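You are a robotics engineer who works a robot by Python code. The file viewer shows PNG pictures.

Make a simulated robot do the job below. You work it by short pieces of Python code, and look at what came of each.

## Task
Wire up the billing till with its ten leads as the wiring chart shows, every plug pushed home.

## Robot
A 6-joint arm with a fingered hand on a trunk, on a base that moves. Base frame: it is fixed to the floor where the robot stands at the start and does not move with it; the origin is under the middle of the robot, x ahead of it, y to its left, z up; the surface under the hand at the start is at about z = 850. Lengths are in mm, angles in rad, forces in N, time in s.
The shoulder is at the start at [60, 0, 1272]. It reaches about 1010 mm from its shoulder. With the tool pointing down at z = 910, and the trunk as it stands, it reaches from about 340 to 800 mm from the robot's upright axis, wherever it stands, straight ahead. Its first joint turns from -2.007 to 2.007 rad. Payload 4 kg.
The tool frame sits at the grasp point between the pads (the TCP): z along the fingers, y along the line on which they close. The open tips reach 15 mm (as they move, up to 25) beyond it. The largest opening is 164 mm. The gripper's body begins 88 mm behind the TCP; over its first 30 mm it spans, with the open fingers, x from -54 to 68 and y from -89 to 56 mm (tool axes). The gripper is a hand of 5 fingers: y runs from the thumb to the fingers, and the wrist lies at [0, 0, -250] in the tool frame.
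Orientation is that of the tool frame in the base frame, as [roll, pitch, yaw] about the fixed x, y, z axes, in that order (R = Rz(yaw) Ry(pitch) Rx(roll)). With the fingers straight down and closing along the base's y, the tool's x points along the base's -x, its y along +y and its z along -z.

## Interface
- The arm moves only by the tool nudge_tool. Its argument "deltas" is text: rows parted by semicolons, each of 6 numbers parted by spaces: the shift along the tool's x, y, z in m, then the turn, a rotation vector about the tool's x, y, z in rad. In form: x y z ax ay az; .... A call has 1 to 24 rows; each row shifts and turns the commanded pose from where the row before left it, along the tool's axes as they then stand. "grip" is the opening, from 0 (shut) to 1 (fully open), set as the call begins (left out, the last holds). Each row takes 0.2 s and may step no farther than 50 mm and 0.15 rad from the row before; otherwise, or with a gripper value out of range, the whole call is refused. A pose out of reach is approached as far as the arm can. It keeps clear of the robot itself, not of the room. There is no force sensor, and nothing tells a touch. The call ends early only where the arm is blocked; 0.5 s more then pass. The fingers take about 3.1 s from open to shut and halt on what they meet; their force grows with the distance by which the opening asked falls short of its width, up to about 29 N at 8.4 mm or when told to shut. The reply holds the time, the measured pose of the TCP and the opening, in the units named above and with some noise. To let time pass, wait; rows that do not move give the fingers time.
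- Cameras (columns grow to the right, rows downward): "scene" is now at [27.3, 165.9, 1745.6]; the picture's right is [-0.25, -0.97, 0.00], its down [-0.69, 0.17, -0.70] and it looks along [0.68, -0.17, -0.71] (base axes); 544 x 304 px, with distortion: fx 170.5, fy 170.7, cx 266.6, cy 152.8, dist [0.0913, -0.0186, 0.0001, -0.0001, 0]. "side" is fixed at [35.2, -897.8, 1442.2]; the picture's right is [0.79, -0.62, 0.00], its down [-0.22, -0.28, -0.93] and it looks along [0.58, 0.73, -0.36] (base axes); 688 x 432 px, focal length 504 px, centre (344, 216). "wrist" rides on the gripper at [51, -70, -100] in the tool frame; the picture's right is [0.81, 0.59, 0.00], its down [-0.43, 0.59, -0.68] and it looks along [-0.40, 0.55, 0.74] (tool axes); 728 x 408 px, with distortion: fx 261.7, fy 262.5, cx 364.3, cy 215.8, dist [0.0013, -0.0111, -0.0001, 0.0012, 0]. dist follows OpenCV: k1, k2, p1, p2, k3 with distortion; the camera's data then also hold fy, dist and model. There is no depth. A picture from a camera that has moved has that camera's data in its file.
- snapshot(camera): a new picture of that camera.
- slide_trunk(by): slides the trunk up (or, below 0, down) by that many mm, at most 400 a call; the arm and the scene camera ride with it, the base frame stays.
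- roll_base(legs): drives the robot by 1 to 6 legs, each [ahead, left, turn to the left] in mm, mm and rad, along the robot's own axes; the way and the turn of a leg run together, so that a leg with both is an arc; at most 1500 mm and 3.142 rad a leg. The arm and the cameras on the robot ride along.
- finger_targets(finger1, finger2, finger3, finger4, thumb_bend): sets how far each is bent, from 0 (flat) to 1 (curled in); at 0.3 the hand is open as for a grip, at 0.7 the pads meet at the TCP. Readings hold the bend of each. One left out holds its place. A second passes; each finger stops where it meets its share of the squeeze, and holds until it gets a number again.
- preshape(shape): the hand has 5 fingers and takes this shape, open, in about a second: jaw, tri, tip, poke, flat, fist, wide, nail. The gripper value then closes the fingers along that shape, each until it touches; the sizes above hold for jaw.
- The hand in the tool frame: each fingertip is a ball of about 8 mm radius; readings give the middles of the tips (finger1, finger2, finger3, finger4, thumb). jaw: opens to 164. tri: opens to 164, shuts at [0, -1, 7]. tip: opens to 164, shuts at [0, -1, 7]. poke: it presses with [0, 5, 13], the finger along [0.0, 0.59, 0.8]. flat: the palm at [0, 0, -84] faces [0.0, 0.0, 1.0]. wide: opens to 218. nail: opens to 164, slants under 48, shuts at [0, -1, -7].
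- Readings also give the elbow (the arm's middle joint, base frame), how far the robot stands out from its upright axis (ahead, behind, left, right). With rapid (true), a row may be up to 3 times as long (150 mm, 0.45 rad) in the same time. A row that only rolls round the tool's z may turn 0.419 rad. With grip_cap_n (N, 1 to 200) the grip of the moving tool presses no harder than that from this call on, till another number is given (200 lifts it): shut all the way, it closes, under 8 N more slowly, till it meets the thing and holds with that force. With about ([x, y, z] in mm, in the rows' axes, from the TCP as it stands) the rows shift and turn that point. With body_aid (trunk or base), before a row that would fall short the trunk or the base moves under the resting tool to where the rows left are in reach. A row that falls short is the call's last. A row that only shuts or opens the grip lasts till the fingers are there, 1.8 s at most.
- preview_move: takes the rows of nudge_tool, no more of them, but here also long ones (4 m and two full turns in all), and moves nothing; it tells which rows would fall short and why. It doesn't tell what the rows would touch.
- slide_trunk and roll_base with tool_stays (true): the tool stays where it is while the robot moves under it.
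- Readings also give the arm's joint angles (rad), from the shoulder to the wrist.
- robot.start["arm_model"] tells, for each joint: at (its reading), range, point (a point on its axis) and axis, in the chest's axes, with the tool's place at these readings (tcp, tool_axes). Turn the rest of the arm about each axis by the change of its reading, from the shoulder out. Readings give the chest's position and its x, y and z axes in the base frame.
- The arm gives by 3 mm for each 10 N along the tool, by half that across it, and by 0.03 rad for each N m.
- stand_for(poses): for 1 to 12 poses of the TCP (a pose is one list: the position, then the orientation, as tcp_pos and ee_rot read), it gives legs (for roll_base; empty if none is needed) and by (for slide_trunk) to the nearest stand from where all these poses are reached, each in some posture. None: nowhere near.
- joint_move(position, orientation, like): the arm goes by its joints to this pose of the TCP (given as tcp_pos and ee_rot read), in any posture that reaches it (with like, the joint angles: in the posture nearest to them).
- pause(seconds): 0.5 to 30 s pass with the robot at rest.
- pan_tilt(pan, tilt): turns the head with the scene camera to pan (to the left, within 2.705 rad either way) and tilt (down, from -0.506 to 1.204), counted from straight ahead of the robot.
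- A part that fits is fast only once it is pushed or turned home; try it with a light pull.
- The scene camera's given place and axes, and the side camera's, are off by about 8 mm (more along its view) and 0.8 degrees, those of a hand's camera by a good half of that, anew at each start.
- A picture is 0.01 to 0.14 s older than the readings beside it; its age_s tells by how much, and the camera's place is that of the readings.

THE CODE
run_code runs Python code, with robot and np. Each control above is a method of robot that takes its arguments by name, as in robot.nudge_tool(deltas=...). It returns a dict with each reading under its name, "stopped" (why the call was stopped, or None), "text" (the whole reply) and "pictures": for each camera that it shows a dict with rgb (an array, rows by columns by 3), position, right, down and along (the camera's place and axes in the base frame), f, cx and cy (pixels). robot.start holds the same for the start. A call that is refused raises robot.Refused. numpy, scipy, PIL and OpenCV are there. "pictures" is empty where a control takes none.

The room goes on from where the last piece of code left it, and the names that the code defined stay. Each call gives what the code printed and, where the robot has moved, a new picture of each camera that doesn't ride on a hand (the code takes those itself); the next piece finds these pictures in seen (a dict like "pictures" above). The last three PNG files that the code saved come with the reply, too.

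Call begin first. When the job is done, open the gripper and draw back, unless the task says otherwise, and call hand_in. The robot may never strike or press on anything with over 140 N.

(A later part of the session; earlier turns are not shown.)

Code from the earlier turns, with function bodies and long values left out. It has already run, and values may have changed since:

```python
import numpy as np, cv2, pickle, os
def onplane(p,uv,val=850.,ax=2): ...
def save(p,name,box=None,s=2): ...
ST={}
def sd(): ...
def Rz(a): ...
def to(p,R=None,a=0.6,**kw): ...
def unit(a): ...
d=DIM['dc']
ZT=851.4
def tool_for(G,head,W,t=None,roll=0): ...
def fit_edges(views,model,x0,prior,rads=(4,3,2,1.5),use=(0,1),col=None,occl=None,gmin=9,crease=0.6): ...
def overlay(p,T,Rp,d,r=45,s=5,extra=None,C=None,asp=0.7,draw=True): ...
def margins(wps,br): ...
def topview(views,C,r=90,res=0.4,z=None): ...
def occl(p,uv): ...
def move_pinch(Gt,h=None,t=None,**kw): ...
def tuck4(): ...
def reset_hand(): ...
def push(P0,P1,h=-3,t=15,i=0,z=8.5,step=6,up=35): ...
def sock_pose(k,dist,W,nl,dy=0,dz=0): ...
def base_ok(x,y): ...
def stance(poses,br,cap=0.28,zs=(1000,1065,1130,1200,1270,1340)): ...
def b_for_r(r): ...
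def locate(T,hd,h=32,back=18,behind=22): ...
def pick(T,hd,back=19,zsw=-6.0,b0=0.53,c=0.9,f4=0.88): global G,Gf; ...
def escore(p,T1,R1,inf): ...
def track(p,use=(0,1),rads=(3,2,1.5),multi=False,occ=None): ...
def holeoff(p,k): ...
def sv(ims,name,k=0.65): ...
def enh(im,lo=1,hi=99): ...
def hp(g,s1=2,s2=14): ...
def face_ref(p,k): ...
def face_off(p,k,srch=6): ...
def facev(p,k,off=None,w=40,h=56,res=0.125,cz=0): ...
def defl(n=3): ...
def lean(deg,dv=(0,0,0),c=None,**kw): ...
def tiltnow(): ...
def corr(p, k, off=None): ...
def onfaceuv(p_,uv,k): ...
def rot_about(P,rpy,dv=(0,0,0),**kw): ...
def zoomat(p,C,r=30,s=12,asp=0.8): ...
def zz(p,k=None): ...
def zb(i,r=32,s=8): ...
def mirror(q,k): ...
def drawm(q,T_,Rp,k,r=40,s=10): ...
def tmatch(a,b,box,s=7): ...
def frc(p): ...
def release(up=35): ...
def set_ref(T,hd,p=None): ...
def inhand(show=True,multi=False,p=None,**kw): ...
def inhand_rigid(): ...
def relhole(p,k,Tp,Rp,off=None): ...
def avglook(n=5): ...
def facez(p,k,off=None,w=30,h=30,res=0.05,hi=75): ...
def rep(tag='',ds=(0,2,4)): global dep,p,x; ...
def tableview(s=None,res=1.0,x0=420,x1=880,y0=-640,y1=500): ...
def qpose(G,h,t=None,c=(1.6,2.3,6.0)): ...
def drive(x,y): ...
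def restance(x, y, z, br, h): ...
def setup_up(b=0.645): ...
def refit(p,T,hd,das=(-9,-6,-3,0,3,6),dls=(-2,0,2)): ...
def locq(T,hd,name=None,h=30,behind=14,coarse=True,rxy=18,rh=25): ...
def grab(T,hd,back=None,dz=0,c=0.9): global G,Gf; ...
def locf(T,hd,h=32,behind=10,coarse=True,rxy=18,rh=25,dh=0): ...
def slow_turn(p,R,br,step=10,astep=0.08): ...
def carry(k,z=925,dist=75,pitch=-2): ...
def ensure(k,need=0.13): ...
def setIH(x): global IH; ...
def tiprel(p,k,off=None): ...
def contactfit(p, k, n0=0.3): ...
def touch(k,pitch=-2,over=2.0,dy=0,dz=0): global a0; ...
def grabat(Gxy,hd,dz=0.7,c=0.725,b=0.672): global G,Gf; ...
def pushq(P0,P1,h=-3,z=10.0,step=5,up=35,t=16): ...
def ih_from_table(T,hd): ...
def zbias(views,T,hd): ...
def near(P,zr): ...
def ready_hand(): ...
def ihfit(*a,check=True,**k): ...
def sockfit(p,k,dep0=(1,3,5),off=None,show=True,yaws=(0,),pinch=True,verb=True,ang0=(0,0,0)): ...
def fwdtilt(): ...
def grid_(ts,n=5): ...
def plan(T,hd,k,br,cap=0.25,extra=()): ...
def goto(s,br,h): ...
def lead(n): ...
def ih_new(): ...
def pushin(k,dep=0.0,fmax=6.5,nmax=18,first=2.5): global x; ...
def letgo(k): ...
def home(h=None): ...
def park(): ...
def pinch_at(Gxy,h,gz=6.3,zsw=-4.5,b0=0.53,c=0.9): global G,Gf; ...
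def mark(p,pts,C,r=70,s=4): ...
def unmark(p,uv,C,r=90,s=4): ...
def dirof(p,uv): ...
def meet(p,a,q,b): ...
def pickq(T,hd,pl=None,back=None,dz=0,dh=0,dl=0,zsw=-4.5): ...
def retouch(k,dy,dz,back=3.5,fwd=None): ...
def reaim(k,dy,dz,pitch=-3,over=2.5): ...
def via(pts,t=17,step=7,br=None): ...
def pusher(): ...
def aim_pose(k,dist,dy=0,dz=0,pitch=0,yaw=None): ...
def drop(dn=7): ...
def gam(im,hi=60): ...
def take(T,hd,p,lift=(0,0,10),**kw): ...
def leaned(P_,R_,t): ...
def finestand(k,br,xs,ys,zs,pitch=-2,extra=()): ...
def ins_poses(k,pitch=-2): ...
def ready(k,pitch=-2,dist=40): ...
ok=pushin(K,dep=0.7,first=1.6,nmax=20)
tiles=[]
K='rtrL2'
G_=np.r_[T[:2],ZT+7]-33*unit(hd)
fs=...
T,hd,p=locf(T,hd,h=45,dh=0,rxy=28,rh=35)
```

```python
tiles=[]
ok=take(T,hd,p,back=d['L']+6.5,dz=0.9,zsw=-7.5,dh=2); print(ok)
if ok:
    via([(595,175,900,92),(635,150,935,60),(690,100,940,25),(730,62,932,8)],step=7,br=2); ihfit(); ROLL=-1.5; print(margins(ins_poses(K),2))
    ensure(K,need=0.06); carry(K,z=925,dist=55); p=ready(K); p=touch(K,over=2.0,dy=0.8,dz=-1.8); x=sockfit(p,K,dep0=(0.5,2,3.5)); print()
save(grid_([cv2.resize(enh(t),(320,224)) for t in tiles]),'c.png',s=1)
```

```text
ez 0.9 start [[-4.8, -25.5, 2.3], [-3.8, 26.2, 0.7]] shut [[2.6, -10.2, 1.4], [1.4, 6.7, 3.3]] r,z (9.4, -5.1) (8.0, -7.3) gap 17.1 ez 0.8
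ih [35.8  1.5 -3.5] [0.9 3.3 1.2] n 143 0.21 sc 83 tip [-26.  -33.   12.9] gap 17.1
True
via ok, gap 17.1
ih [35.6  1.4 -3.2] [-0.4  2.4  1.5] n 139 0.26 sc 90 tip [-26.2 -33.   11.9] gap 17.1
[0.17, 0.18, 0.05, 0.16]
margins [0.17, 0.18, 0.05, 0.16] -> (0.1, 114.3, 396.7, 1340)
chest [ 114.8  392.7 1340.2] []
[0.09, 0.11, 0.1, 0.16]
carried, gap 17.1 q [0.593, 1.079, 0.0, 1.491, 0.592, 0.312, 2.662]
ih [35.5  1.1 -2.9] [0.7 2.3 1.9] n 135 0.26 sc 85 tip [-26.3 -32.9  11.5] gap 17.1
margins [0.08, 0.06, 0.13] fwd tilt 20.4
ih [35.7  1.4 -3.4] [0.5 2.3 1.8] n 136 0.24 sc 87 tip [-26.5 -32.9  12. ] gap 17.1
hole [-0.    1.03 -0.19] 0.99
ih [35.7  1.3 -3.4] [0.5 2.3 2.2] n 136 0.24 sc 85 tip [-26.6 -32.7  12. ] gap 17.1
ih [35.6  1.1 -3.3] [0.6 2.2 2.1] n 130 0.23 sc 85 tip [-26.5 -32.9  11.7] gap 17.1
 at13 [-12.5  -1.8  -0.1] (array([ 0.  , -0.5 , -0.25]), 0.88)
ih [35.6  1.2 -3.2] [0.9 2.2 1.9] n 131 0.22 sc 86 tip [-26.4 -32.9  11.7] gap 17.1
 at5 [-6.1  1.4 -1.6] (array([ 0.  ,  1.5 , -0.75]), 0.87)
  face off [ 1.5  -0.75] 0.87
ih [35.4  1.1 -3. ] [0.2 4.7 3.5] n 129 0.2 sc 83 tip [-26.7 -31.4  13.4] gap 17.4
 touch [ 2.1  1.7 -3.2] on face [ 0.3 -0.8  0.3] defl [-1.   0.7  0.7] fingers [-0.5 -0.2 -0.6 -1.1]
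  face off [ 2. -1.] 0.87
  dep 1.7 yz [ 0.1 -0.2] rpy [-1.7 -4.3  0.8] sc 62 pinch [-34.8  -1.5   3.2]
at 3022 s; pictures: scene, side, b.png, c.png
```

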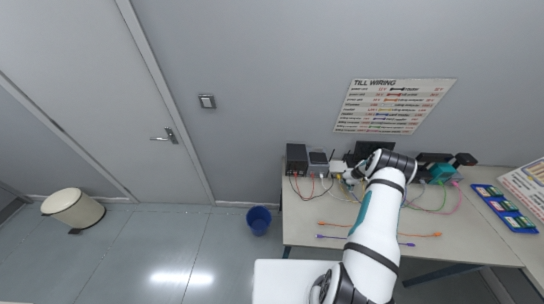

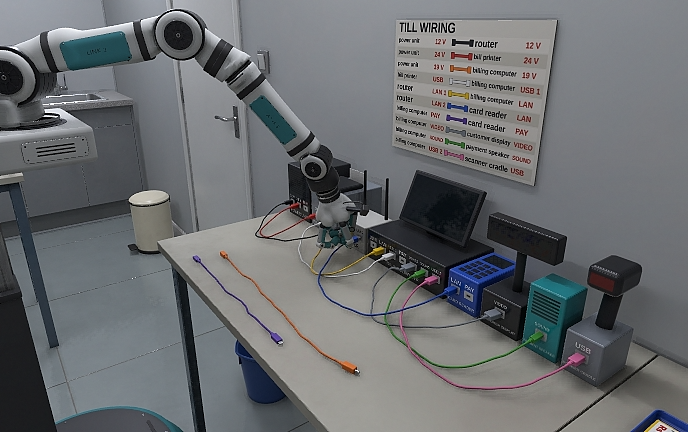

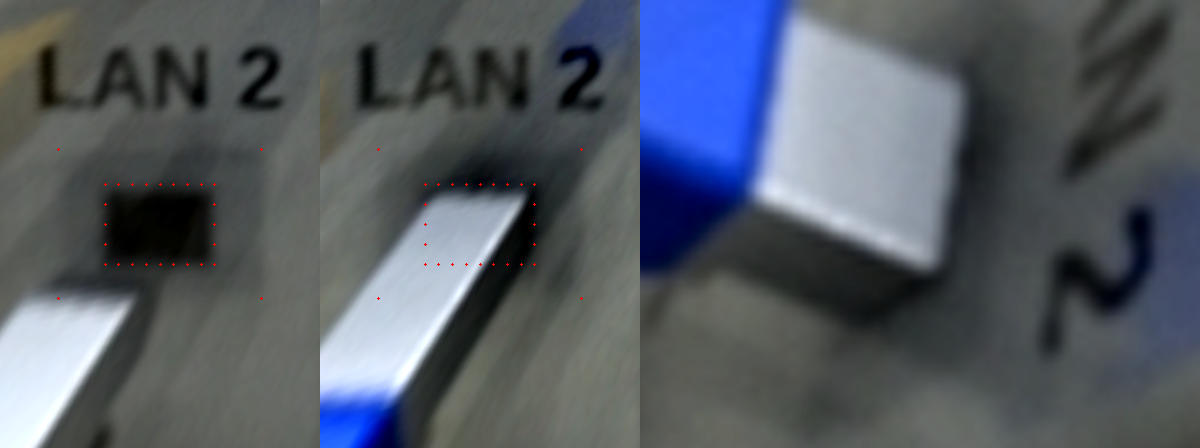

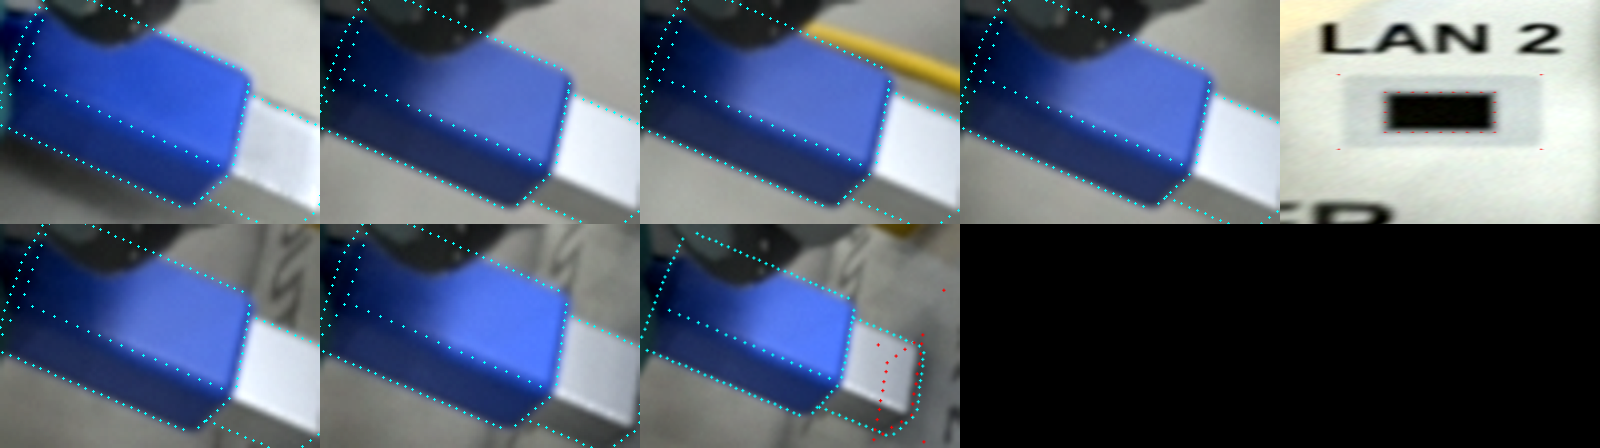

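```python
tiles=[]
ok=pushin(K,dep=1.7,first=1.6,nmax=20); print(ok,fwdtilt(),defl(),ST['joint angles']); save(grid_([cv2.resize(enh(t),None,fx=1.2,fy=1.2) for t in tiles[-8:]],4),'c.png',s=1)
if ok: p=letgo(K)
```

```text
d2.3 f1.7 r-2 p-4 y0 s60 g15 | d3.3 f1.5 r-2 p-4 y0 s58 g16 | d5.7 f1.7 r0 p-1 y0 s59 g16 | d5.8 f3.8 r0 p-2 y0 s60 g17 | d6.2 f4.8 r0 p-2 y1 s60 g17 | d6.9 f4.9 r0 p-1 y1 s55 g17 | d7.8 f4.6 r-2 p-2 y0 s55 g17 | d10.9 f3.6 r-1 p-2 y-1 s54 g17 | d11.7 f4.5 r-2 p1 y0 s52 g17 | d11.9 f6.0 r-2 p-1 y0 s49 g19 | d11.9 f6.8 r-3 p-1 y0 s46 g18
True 23.99789217894434 (array([-6.8,  1.4, -1.5]), array([0.33, 0.23, 0.11])) [0.536, 1.248, 0.0, 1.213, 0.52, 0.34, 2.812]
  dep 11.8 yz [ 0.1 -0.1] rpy [-0.1 -0.9  0.1] sc 84 pinch 
gap to face ('blue', 0.2)
at 3038 s; pictures: scene, side, c.png, z.png
```

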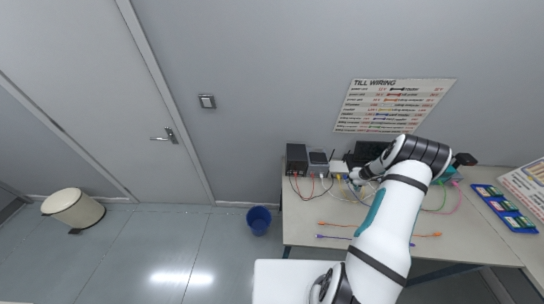

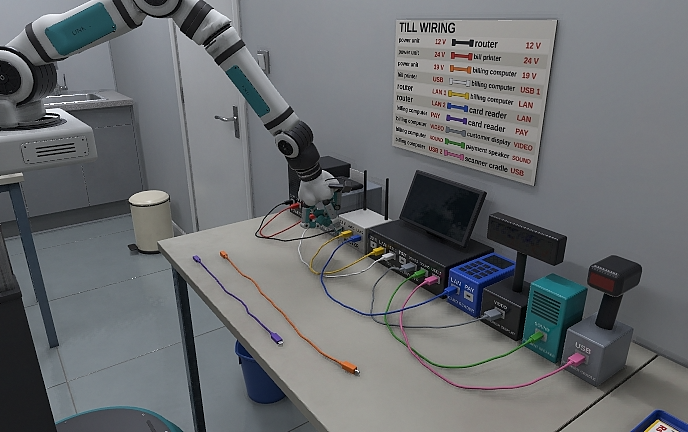

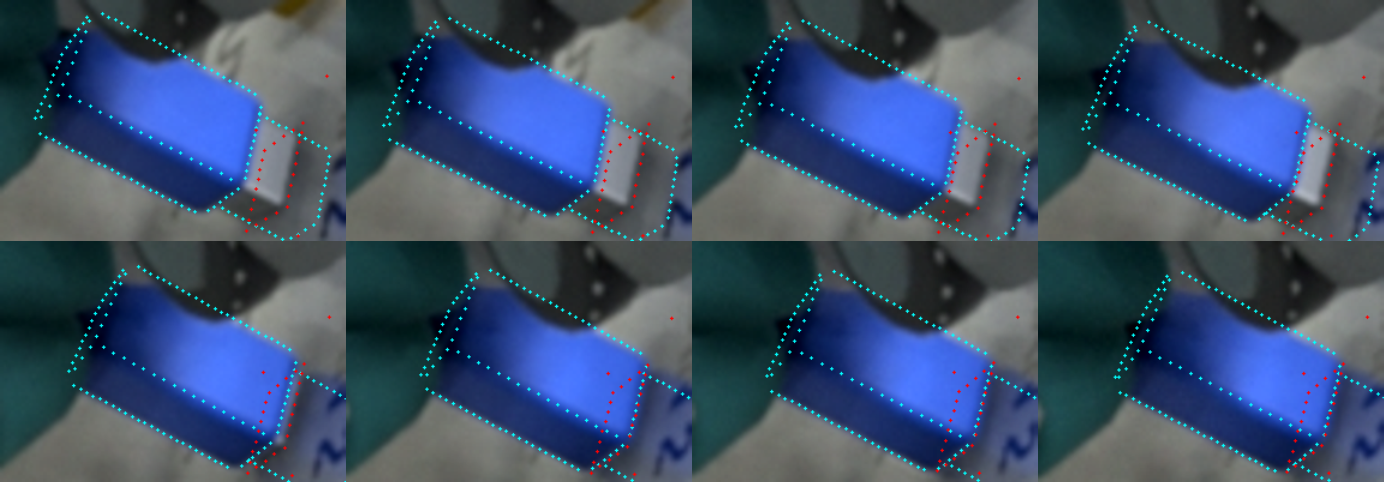

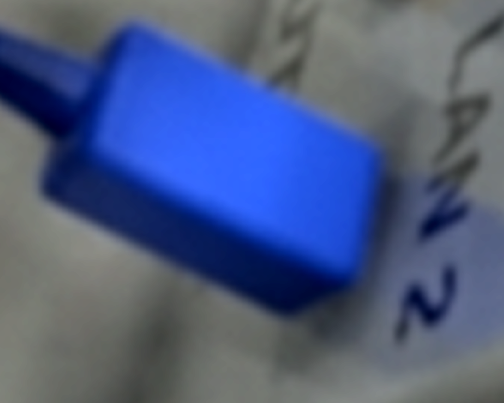

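```python
tiles=[]; YAW=0; ROLL=0; park(); lead('orange'); K='pwr19'
T=np.array([544,280,856.]); hd=82
s2=plan(T,hd,K,2); assert s2[0]>0.1; goto(s2,2,70)
T,hd,p=locf(T,hd,h=45,dh=0,rxy=24,rh=25); print(ST['joint angles'])
save(np.hstack([cv2.resize(tiles[0],(572,400)),topview([p],T-30*unit(hd),r=70,res=0.35)]),'c.png',s=1)
```

```text
f4 (-14.3, 0.3, -18.8) [0.75, 0.76, 0.75, 0.86, 1.0]
stance (0.25, 240, 800, 1339.5)
base [242.3, 796.7, -0.001]
[785.6, 801.8, 1058.4] [0.119, 0.536, 0.0, 2.04, 0.452, 0.553, 2.039]
sil 0.86 [540.3 280.1 856.4] 85
fit [540.4 280.9 856.4] 85.6 111 0.22
[1.225, 1.29, 0.0, 1.058, 0.15, 1.049, 1.019]
at 3063 s; pictures: scene, side, c.png
```

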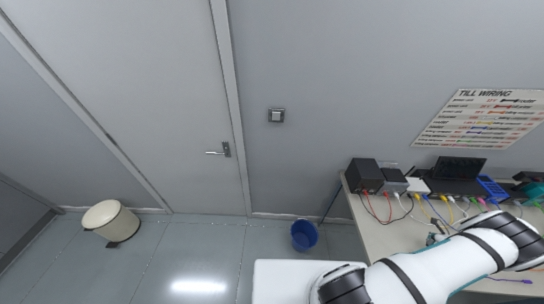

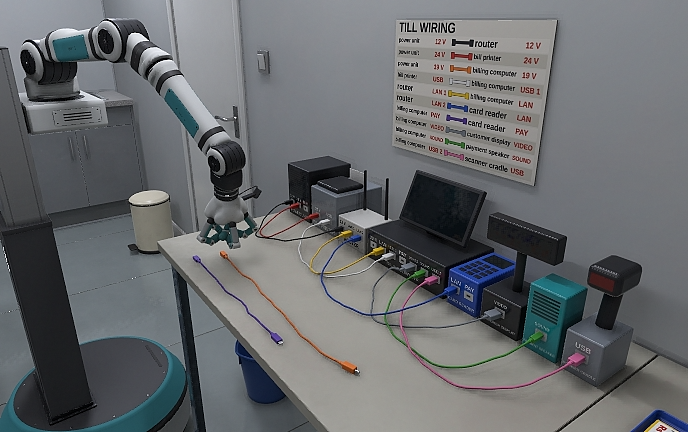

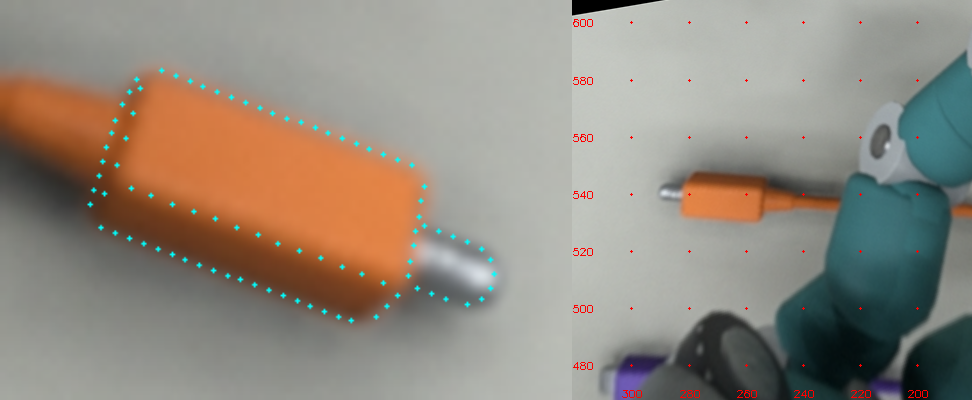

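```python
tiles=[]
ok=take(T,hd,p,back=d['L']+6.5,dz=0.6,zsw=-7.5); print(ok)
if ok:
    via([(542,262,905,83),(590,330,955,60),(680,350,955,25),(740,343,940,5)],step=8,br=2); ihfit(); print(margins(ins_poses(K),2))
    ensure(K,need=0.08); carry(K,z=930,dist=55); p=ready(K); p=touch(K,over=1.8,dy=0,dz=0); x=sockfit(p,K,dep0=(0.5,2,3.5)); print()
save(grid_([cv2.resize(enh(t),(320,224)) for t in tiles]),'c.png',s=1)
```

```text
ez -0.6 start [[-7.5, -24.8, 1.2], [-7.2, 25.9, 0.4]] shut [[-1.1, -9.3, -0.4], [-1.9, 8.3, 0.4]] r,z (9.8, -3.4) (8.9, -4.4) gap 17.6 ez 1.1
ih [35.6  0.1 -2.5] [-8.7 -1.3 -4.2] n 127 0.2 sc 87 tip [-20.1 -33.6  10.1] gap 16.3
True
via ok, gap 16.3
ih [35.7  0.8 -2.5] [-10.9  -0.7  -3.1] n 121 0.24 sc 77 tip [-21.4 -32.7  10.6] gap 16.3
[0.44, 0.38, 0.27, 0.3]
carried, gap 16.3 q [0.922, 1.162, 0.0, 1.286, 0.555, 0.733, 2.438]
ih [35.6  0.9 -2.7] [-12.3  -0.   -2.8] n 129 0.22 sc 85 tip [-21.3 -32.4  11.4] gap 16.3
margins [0.37, 0.26, 0.28] fwd tilt 17.9
ih [35.7  0.8 -2.6] [-12.2   1.   -2.7] n 128 0.25 sc 81 tip [-21.3 -32.2  12. ] gap 16.3
hole [0.   0.05 0.4 ] 0.98
ih [35.8  0.7 -2.5] [-11.9   1.2  -2.6] n 128 0.24 sc 80 tip [-21.3 -32.2  12.1] gap 16.3
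ih [35.7  0.6 -2.4] [-11.1   1.1  -2.7] n 122 0.24 sc 73 tip [-21.2 -32.3  11.9] gap 16.3
 at13 [-12.8  -0.8   1.4] (array([ 0. ,  2.5, -0.5]), 0.83)
ih [35.6  0.6 -2.5] [-12.2   0.6  -3. ] n 121 0.21 sc 76 tip [-21.  -32.5  11.6] gap 16.3
 at5 [-5.2 -0.  -1. ] (array([ 0.  , -0.5 ,  1.25]), 0.81)
ih [35.6  0.7 -2.5] [-12.1   0.1  -3.5] n 122 0.23 sc 75 tip [-20.8 -32.7  11.2] gap 16.3
 at5 [-5.1  0.7 -0.4] (array([ 0.  ,  2.  , -1.75]), 0.78)
  face off [ 2.   -1.75] 0.78
ih [35.1  0.5 -2.5] [-11.9  -1.7  -6.9] n 125 0.23 sc 70 tip [-18.4 -34.2   9.6] gap 17.4
 touch [-0.1 -3.   2.8] on face [ 0.3 -2.2  2.1] defl [-0.9  0.8  0.8] fingers [-0.2 -0.6 -0.2 -0.1]
  face off [ 1. -0.] 0.71
  dep 0.4 yz [-0.1  0.1] rpy [ 0.7  0.2 -0.8] sc 61 pinch [-35.8   0.5   1.9]
at 3088 s; pictures: scene, side, b.png, c.png
```

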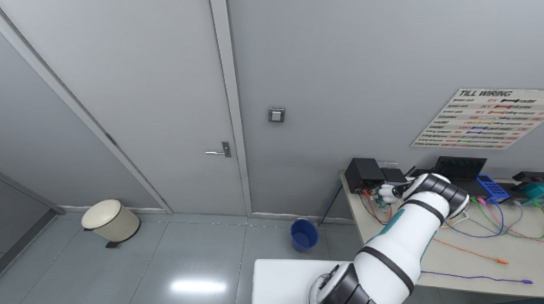

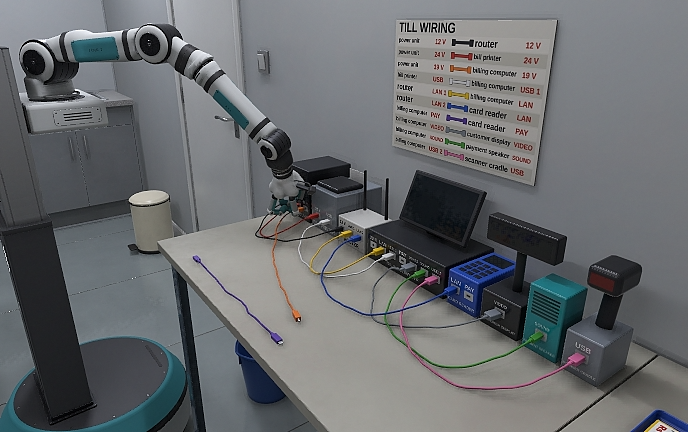

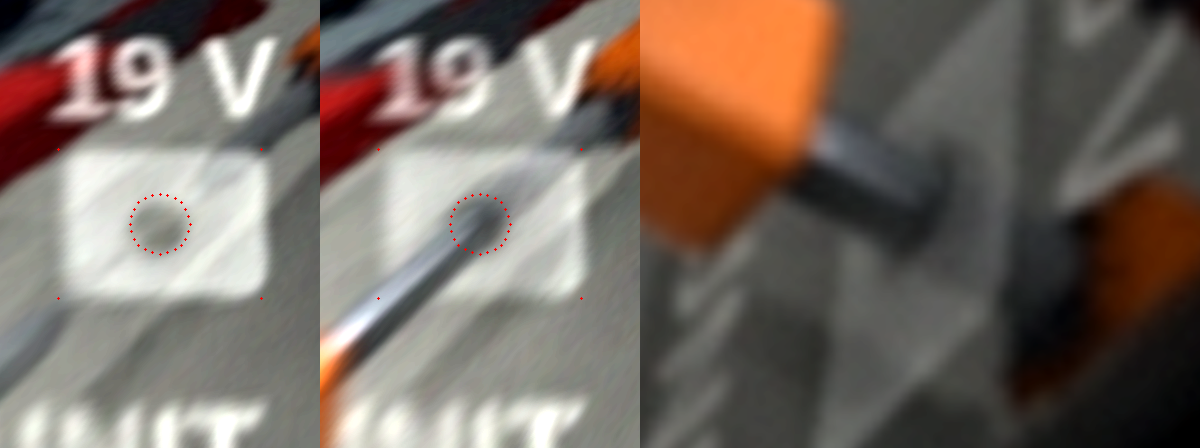

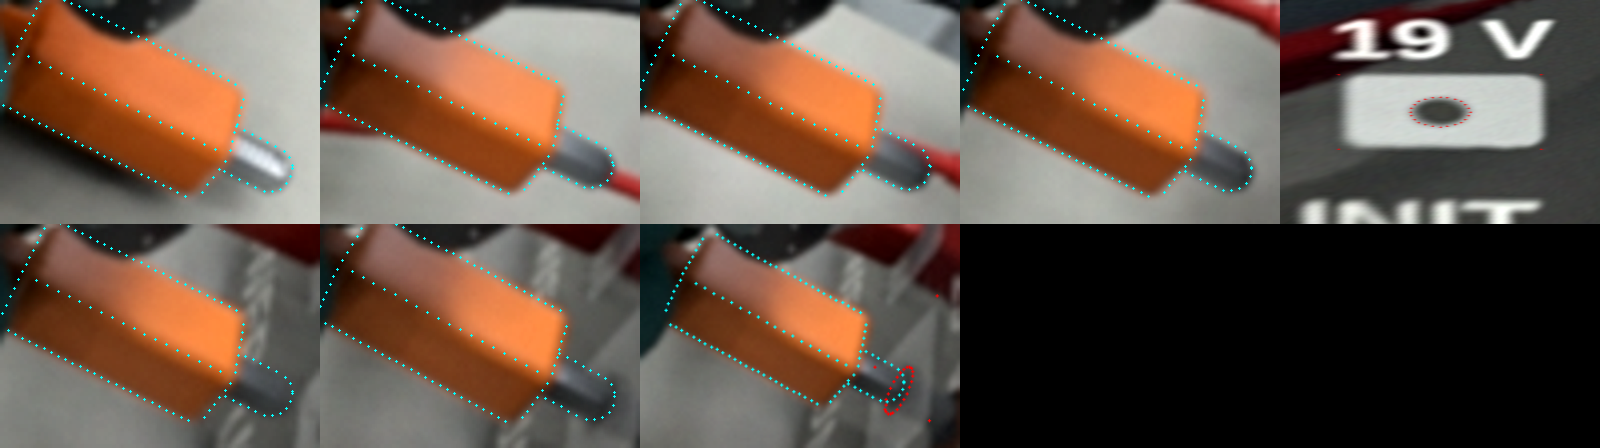

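```python
tiles=[]
ok=pushin(K,dep=0.55,first=1.8,nmax=20); print(ok,fwdtilt(),defl(),ST['joint angles']); save(grid_([cv2.resize(enh(t),None,fx=1.2,fy=1.2) for t in tiles[-8:]],4),'c.png',s=1)
if ok: p=letgo(K)
```

```text
d0.8 f0.8 r0 p0 y1 s62 g17 | d1.5 f1.6 r0 p-1 y0 s66 g17 | d2.0 f1.0 r-1 p-3 y0 s62 g17 | d2.5 f2.0 r-2 p0 y2 s62 g16 | d3.5 f1.9 r0 p-3 y-1 s76 g17 | d3.6 f3.7 r0 p-1 y-2 s78 g18 | d4.5 f3.5 r-1 p-1 y-1 s73 g17 | d4.5 f4.9 r-1 p-1 y0 s71 g17 | d8.0 f3.3 r-1 p1 y1 s68 g17 | d8.3 f4.4 r-1 p1 y1 s69 g16 | d8.3 f6.4 r-1 p1 y1 s64 g15
True 23.845118509912925 (array([-6.4,  1.1,  1.7]), array([0.03, 0.26, 0.2 ])) [0.871, 1.335, 0.0, 1.03, 0.681, 0.771, 2.423]
  dep 8.7 yz [0.  0.1] rpy [0.8 0.7 0.7] sc 78 pinch 
gap to face ('orange', 0.3)
at 3103 s; pictures: scene, side, c.png, z.png
```

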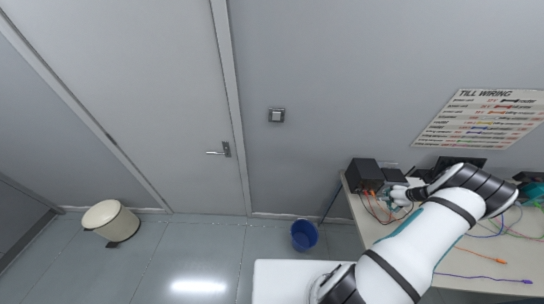

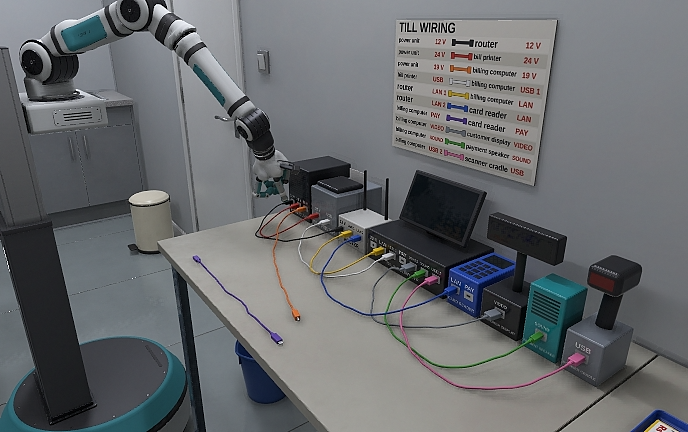

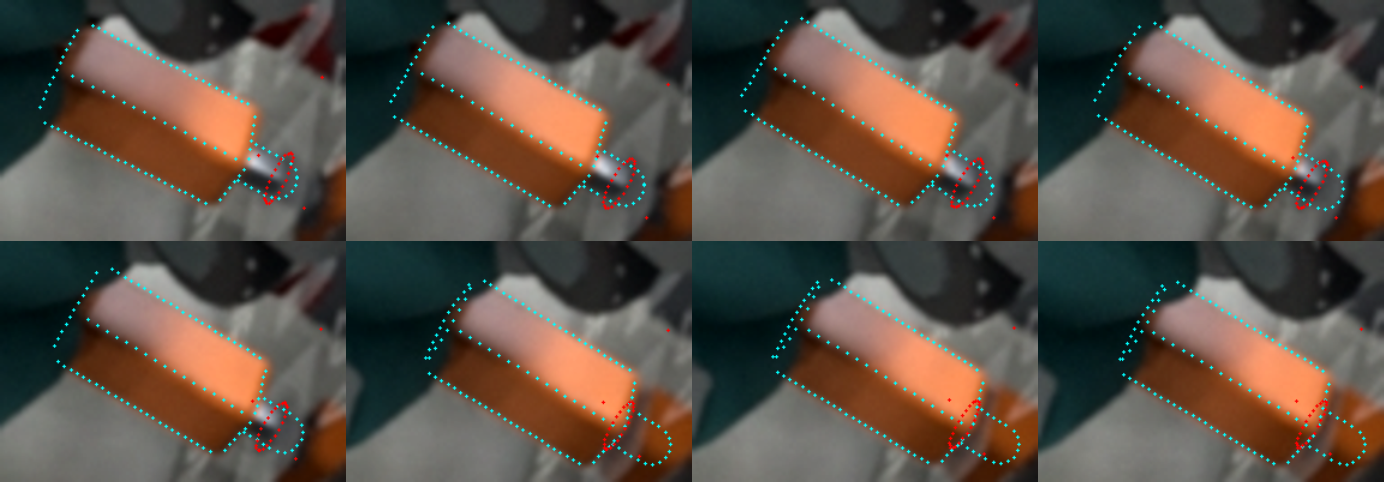

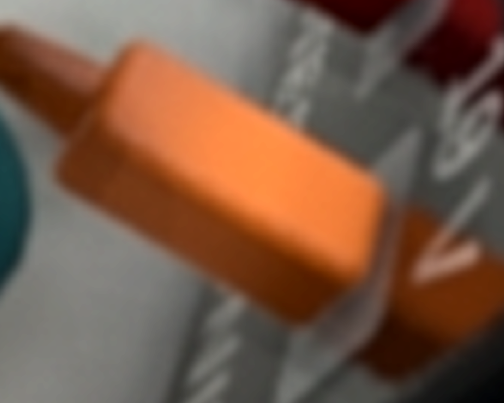

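```python
tiles=[]; park(); K='cmp19'; save(tableview(res=0.75),'a.png',s=1)
s_=sd(); T=np.ravel(onplane(s_,np.array([297.,317.]),857.)); print(T); hd=-108
s1=plan(T,hd,K,1); assert s1[0]>0.1; goto(s1,1,-60)
T,hd,p=locf(T,hd,h=45,dh=0,rxy=24,rh=30); print(ST['joint angles'])
save(np.hstack([cv2.resize(tiles[0],(572,400)),topview([p],T-30*unit(hd),r=70,res=0.35)]),'c.png',s=1)
```

```text
f4 (-14.9, 0.7, -19.7) [0.75, 0.76, 0.75, 0.86, 1.0]
[ 528.146 -111.229  857.   ]
stance (0.27, -20, 125, 1200)
chest [ 241.9  801.2 1200.5] []
base [-21.9, 118.1, 0.004]
[425.7, 112.4, 1061.1] [-0.127, -0.009, 0.0, 2.339, -0.332, 0.742, -1.11]
sil 0.94 [ 525.6 -115.9  856.4] -106
fit [ 524.3 -118.7  856.4] -107.4 112 0.19
[0.244, 0.714, 0.0, 1.787, -0.436, 0.705, -0.525]
at 3138 s; pictures: scene, side, a.png, c.png
```

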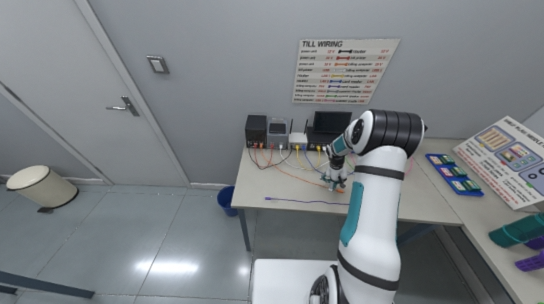

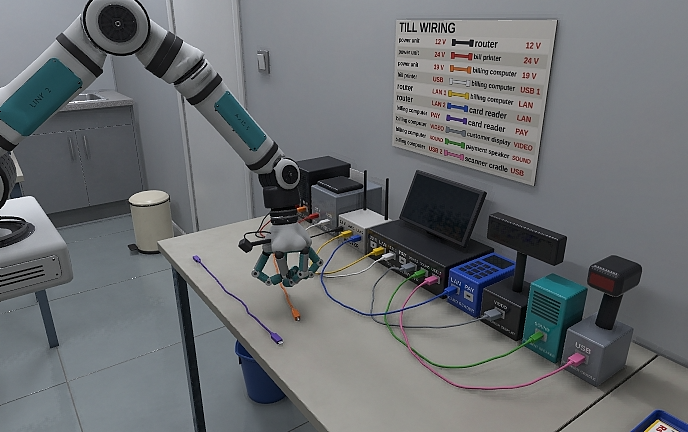

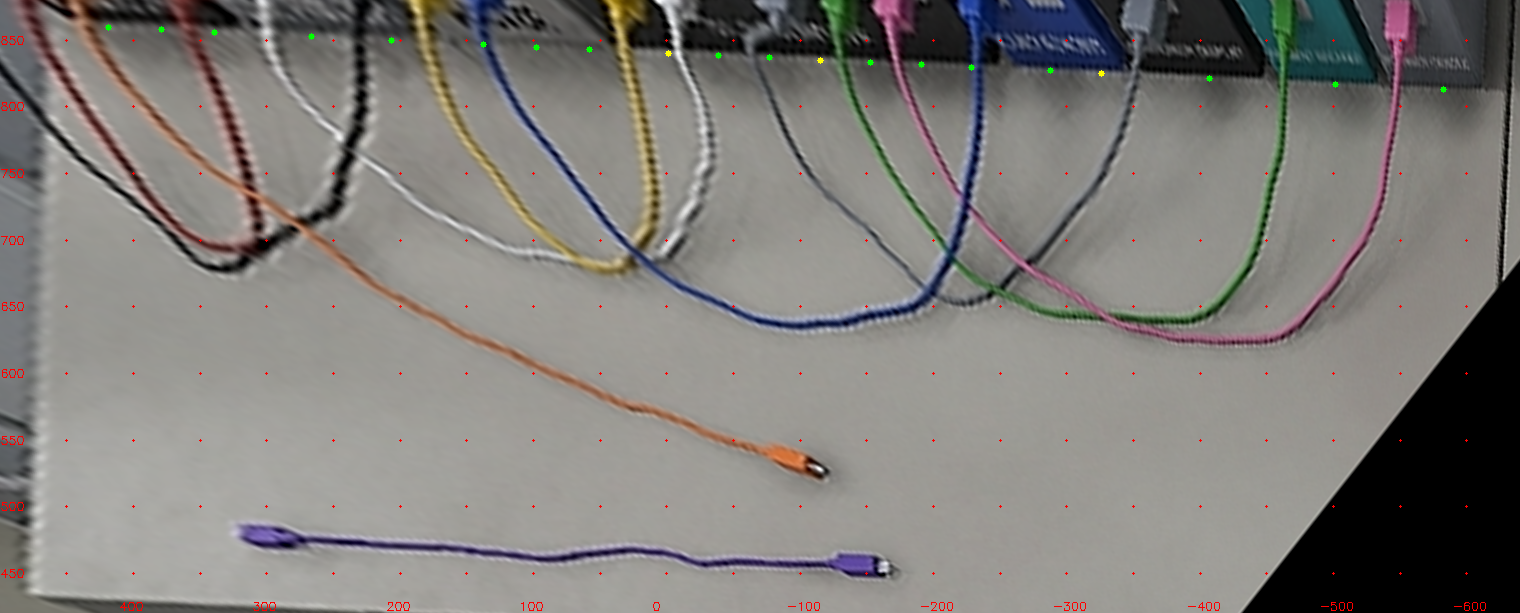

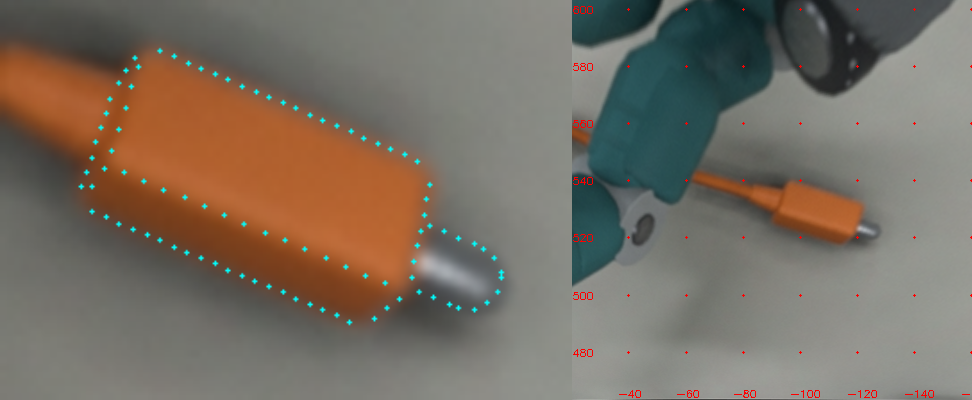

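```python
tiles=[]
ok=take(T,hd,p,back=d['L']+6.5,dz=0.7,zsw=-7.5); print(ok)
if ok:
    via([(540,-82,900,-103),(600,-65,940,-65),(675,-25,945,-25),(728,-2,935,-6)],step=8,br=1); ihfit(); print(margins(ins_poses(K),1))
    ensure(K,need=0.08); carry(K,z=930,dist=55); p=ready(K); p=touch(K,over=1.8,dy=0.3,dz=-0.4); x=sockfit(p,K,dep0=(0.5,2,3.5)); print()
save(grid_([cv2.resize(enh(t),(320,224)) for t in tiles]),'c.png',s=1)
```

```text
ez 0.0 start [[-4.0, -26.2, 2.5], [-4.0, 24.6, 0.0]] shut [[-0.3, -10.9, 1.1], [-1.2, 7.0, 0.0]] r,z (10.3, -5.1) (9.1, -4.3) gap 17.9 ez 1.0
ih [33.6  0.5 -3.4] [ 6.8 -1.9  0.2] n 118 0.21 sc 71 tip [-22.  -30.7   8.8] gap 17.9
True
via ok, gap 17.9
ih [34.   1.2 -3.2] [0.1 0.1 1.6] n 109 0.25 sc 71 tip [-23.  -29.8  10.2] gap 17.9
[0.35, 0.36, 0.29, 0.32]
carried, gap 17.9 q [0.173, 0.887, 0.0, 1.386, 0.051, 0.55, -2.642]
ih [34.2  1.1 -2.9] [0.3 1.8 2.7] n 110 0.23 sc 70 tip [-23.4 -29.2  11.2] gap 17.9
margins [0.34, 0.32, 0.33] fwd tilt 19.8
ih [33.6  1.3 -3.2] [ 0.6 -2.1 -0.5] n 115 0.26 sc 70 tip [-21.9 -30.9   8.6] gap 17.9
hole [-0.    1.94 -0.05] 0.98
ih [33.8  1.2 -3.2] [ 0.5 -0.1  0.8] n 102 0.26 sc 63 tip [-22.4 -30.1  10. ] gap 17.9
ih [33.8  1.2 -3.2] [ 0.6 -0.4  0.3] n 106 0.25 sc 66 tip [-22.2 -30.4   9.8] gap 17.9
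 at13 [-12.6   1.2  -0.5] (array([ 0.  ,  2.  , -1.75]), 0.86)
ih [34.1  1.  -2.9] [0.8 2.3 2. ] n 100 0.24 sc 63 tip [-22.8 -29.4  11.5] gap 17.9
 at5 [-4.9  0.5 -0.8] (array([ 0.  ,  2.75, -2.5 ]), 0.84)
  face off [ 2.75 -2.5 ] 0.84
ih [33.2  0.5 -3.1] [-1.4  1.4  1.2] n 98 0.21 sc 64 tip [-21.5 -29.6  10.9] gap 17.8
 touch [ 0.6  0.7 -1. ] on face [ 0.3  0.2 -0.2] defl [-0.3  0.4  1.2] fingers [-0.2 -1.  -0.5 -0.9]
  face off [ 1.5  -0.75] 0.8
  dep 0.5 yz [ 0.1 -0. ] rpy [-2.  -0.8 -0. ] sc 57 pinch [-33.7  -0.6   3.3]
at 3161 s; pictures: scene, side, b.png, c.png
```

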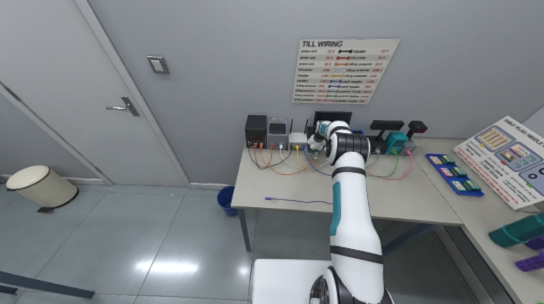

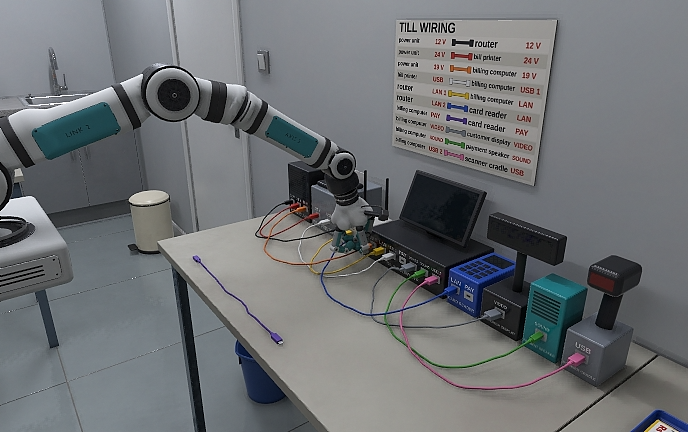

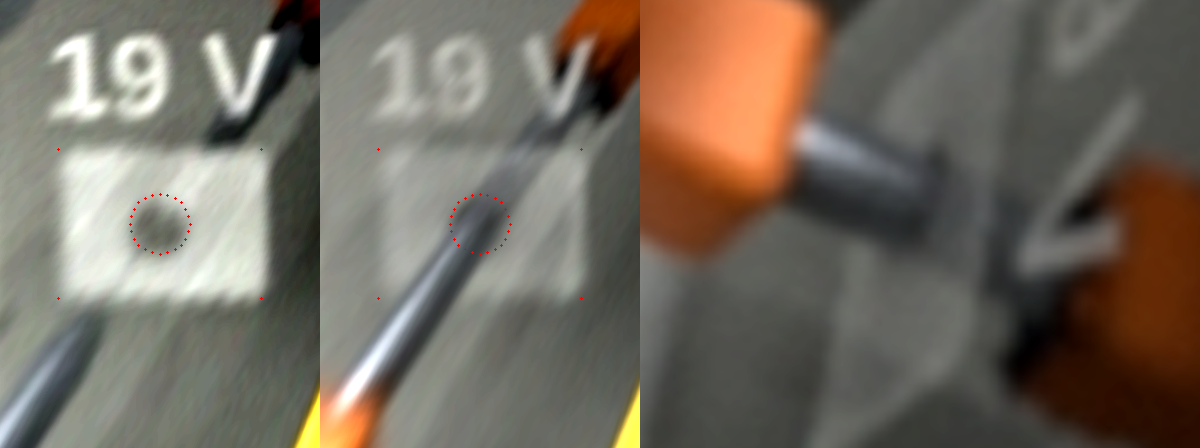

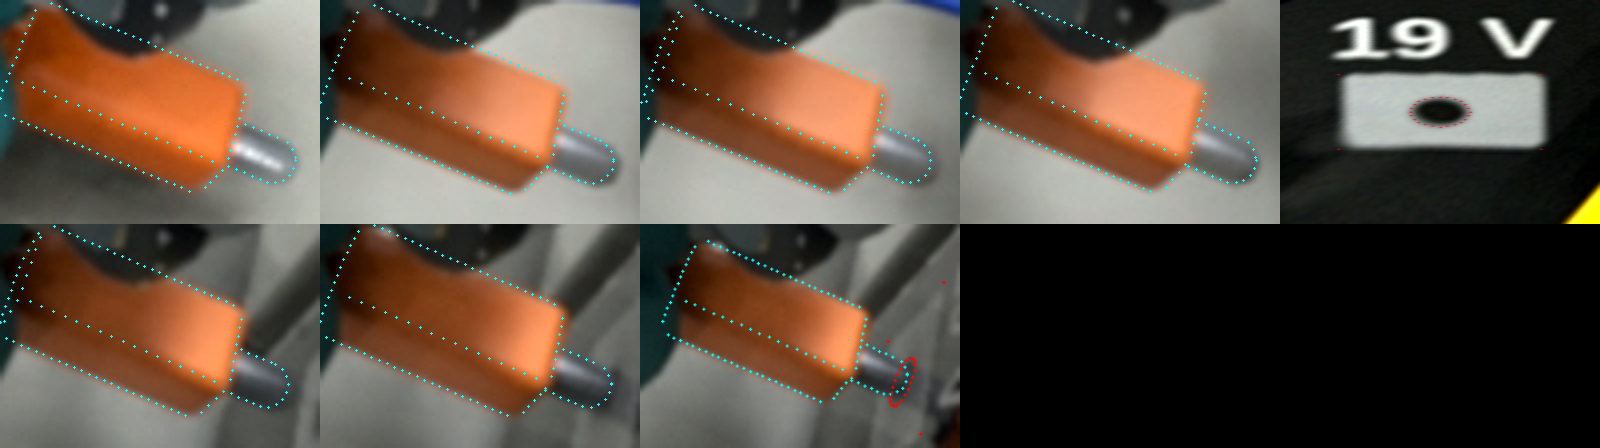

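```python
tiles=[]
ok=pushin(K,dep=0.55,first=1.8,nmax=20); print(ok,fwdtilt(),defl(),ST['joint angles']); save(grid_([cv2.resize(enh(t),None,fx=1.2,fy=1.2) for t in tiles[-8:]],4),'c.png',s=1)
if ok: p=letgo(K)
```

```text
d1.3 f0.9 r-2 p-1 y0 s57 g18 | d1.9 f0.7 r-2 p-3 y1 s52 g17 | d3.0 f0.9 r9 p-1 y1 s54 g18 | d3.4 f3.1 r-1 p-1 y0 s56 g16 | d4.0 f3.3 r-2 p-4 y-1 s58 g18 | d4.4 f3.9 r-1 p-2 y1 s52 g18 | d7.0 f2.8 r4 p-1 y2 s52 g18 | d8.8 f3.6 r3 p0 y1 s55 g18 | d8.7 f4.5 r4 p1 y1 s58 g19 | d9.1 f5.6 r4 p-1 y0 s57 g16 | d9.1 f6.3 r4 p-1 y0 s58 g19
True 23.99975598563646 (array([-6.3,  0.1, -0.1]), array([ 0.3 ,  0.63, -0.23])) [0.162, 1.096, 0.0, 1.082, 0.063, 0.557, -2.663]
  dep 9.0 yz [0.1 0. ] rpy [ 3.1  0.2 -0.7] sc 78 pinch 
gap to face ('orange', 0.0)
at 3177 s; pictures: scene, side, c.png, z.png
```

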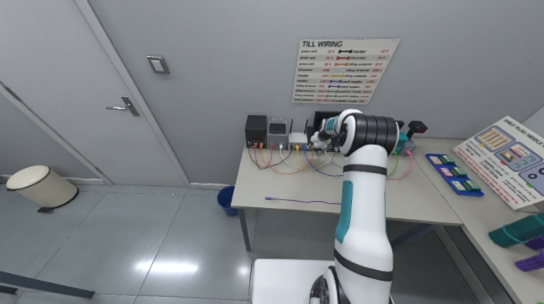

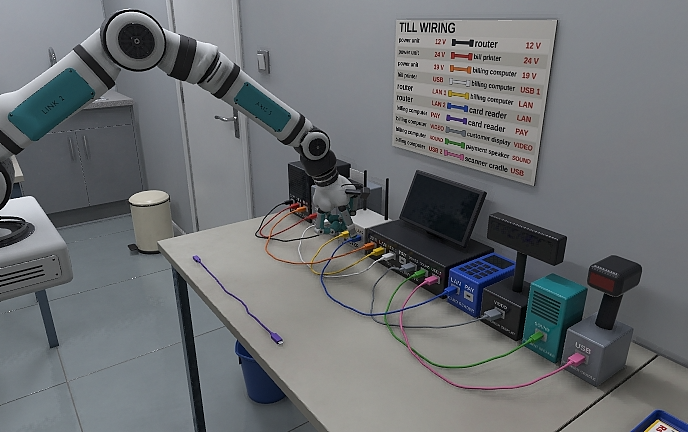

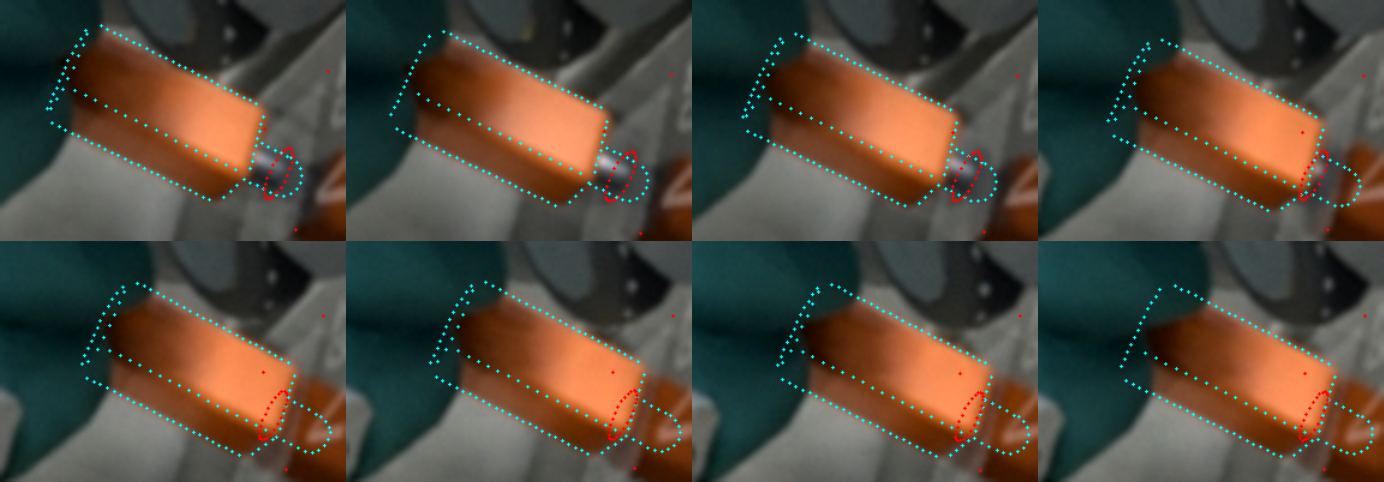

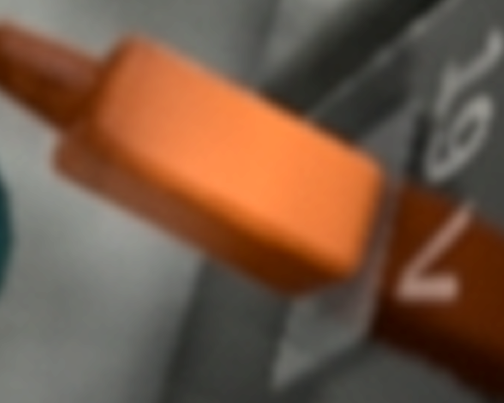

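```python
tiles=[]; park(); lead('purple'); K='crdPAY'; print(d)
T=np.array([452,-168,856.]); hd=-92
s1=plan(T,hd,K,1); assert s1[0]>0.1; goto(s1,1,-60)
T,hd,p=locf(T,hd,h=45,dh=0,rxy=20,rh=20); print(ST['joint angles']); pa=avglook(3)
T2,hd2,p2=locf(T,hd,h=14,behind=2,dh=0,coarse=False); pb=avglook(3)
Rp=Rz(np.radians(hd2))
save(np.hstack([overlay(pa,T,Rz(np.radians(hd)),d,r=40,s=9,C=T-10*unit(hd)),overlay(pb,T2,Rp,d,r=52,s=7,C=T2-10*unit(hd2))[:504]]),'c.png',s=1)
```

```text
f4 (-14.7, 0.5, -18.9) [0.75, 0.76, 0.75, 0.86, 1.0]
{'L': 27.2, 'W': 13, 'H': 10, 'nl': 7, 'nw': 8.3, 'nh': 2.6}
stance (0.25, -21.9, -200, 1200.5)
base [-16.4, -206.6, -0.003]
[516.7, -208.0, 1058.1] [-0.113, 0.227, 0.0, 2.056, -0.314, 0.789, -1.14]
sil 0.77 [ 453.  -164.   856.4] -92
fit [ 450.7 -164.1  856.3] -91.4 94 0.3
[-0.333, 0.545, 0.0, 2.119, -0.449, 0.63, -0.194]
fit [ 450.1 -164.9  856.3] -91.9 99 0.19
at 3197 s; pictures: scene, side, c.png
```

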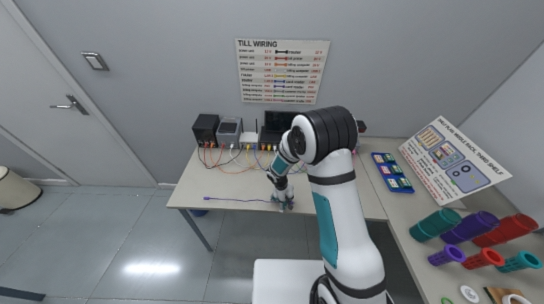

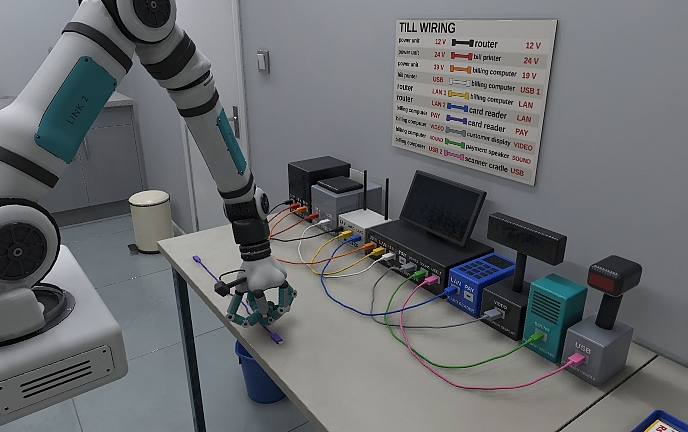

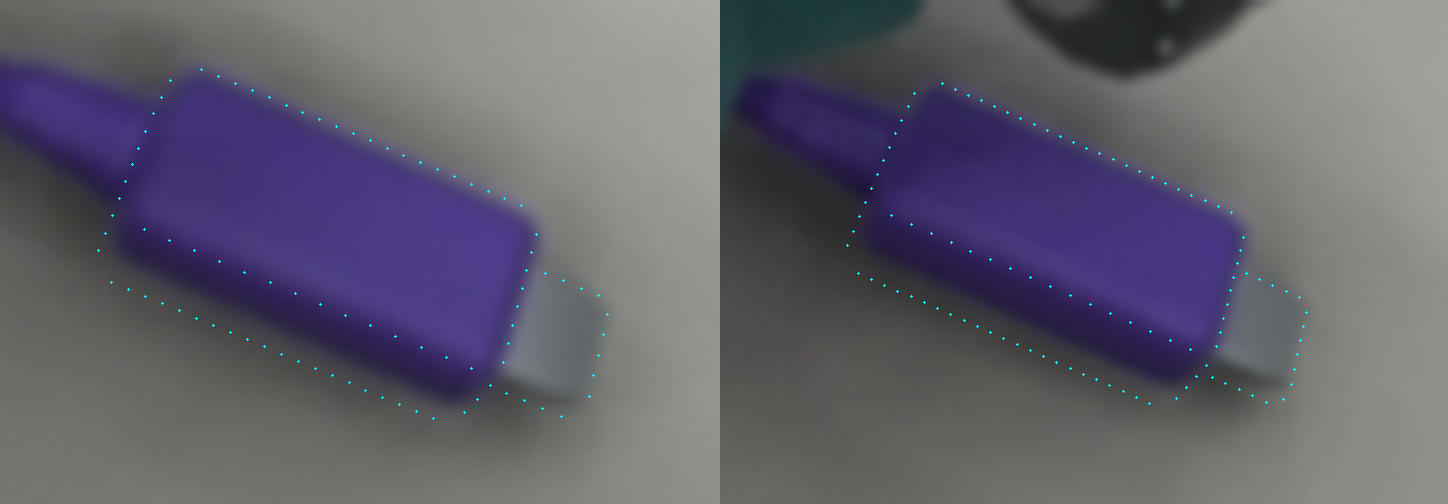

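```python
G_=np.r_[T2[:2],ZT+30]-30*unit(hd2); to(*tool_for(G_,hd2-50,7),step=10,a=0.7); pc=avglook(3)
to(*tool_for(G_,hd2+45,7),step=10,a=0.7); pd_=avglook(3)
V=[pa,pb,pc,pd_]
for i,v in enumerate(V): v['ix']=i
def mdl(x,p_):
    dd=dict(d); dd.update(L=x[3],W=x[4],H=x[5],nl=x[6]); i=p_['ix']
    return np.array([x[0]+x[7+2*i],x[1]+x[8+2*i],ZT+x[5]/2]),Rz(x[2]),dd
x0=np.r_[T2[0]+0.5,T2[1],np.radians(hd2),26.8,12.5,7.8,6.8,np.zeros(8)]
xx,inf=fit_edges(V,mdl,x0,lambda x:np.r_[(x[3:7]-x0[3:7])/3,x[7:]/0.7],rads=(4,3,2,1.5),occl=occl); print(xx.round(2),inf['n'],inf['rms'])
ts=[overlay(v,*mdl(xx,v),r=45,s=6,C=T2-10*unit(hd2)) for v in V]; save(grid_(ts,2),'c.png',s=1)
```

```text
[ 451.99 -165.12   -1.61   27.17   12.85    7.09    6.51   -0.03    0.25   -0.04   -0.65   -0.2    -0.65    0.27    1.05] 439 0.20678591144206876
at 3203 s; pictures: scene, side, c.png
```

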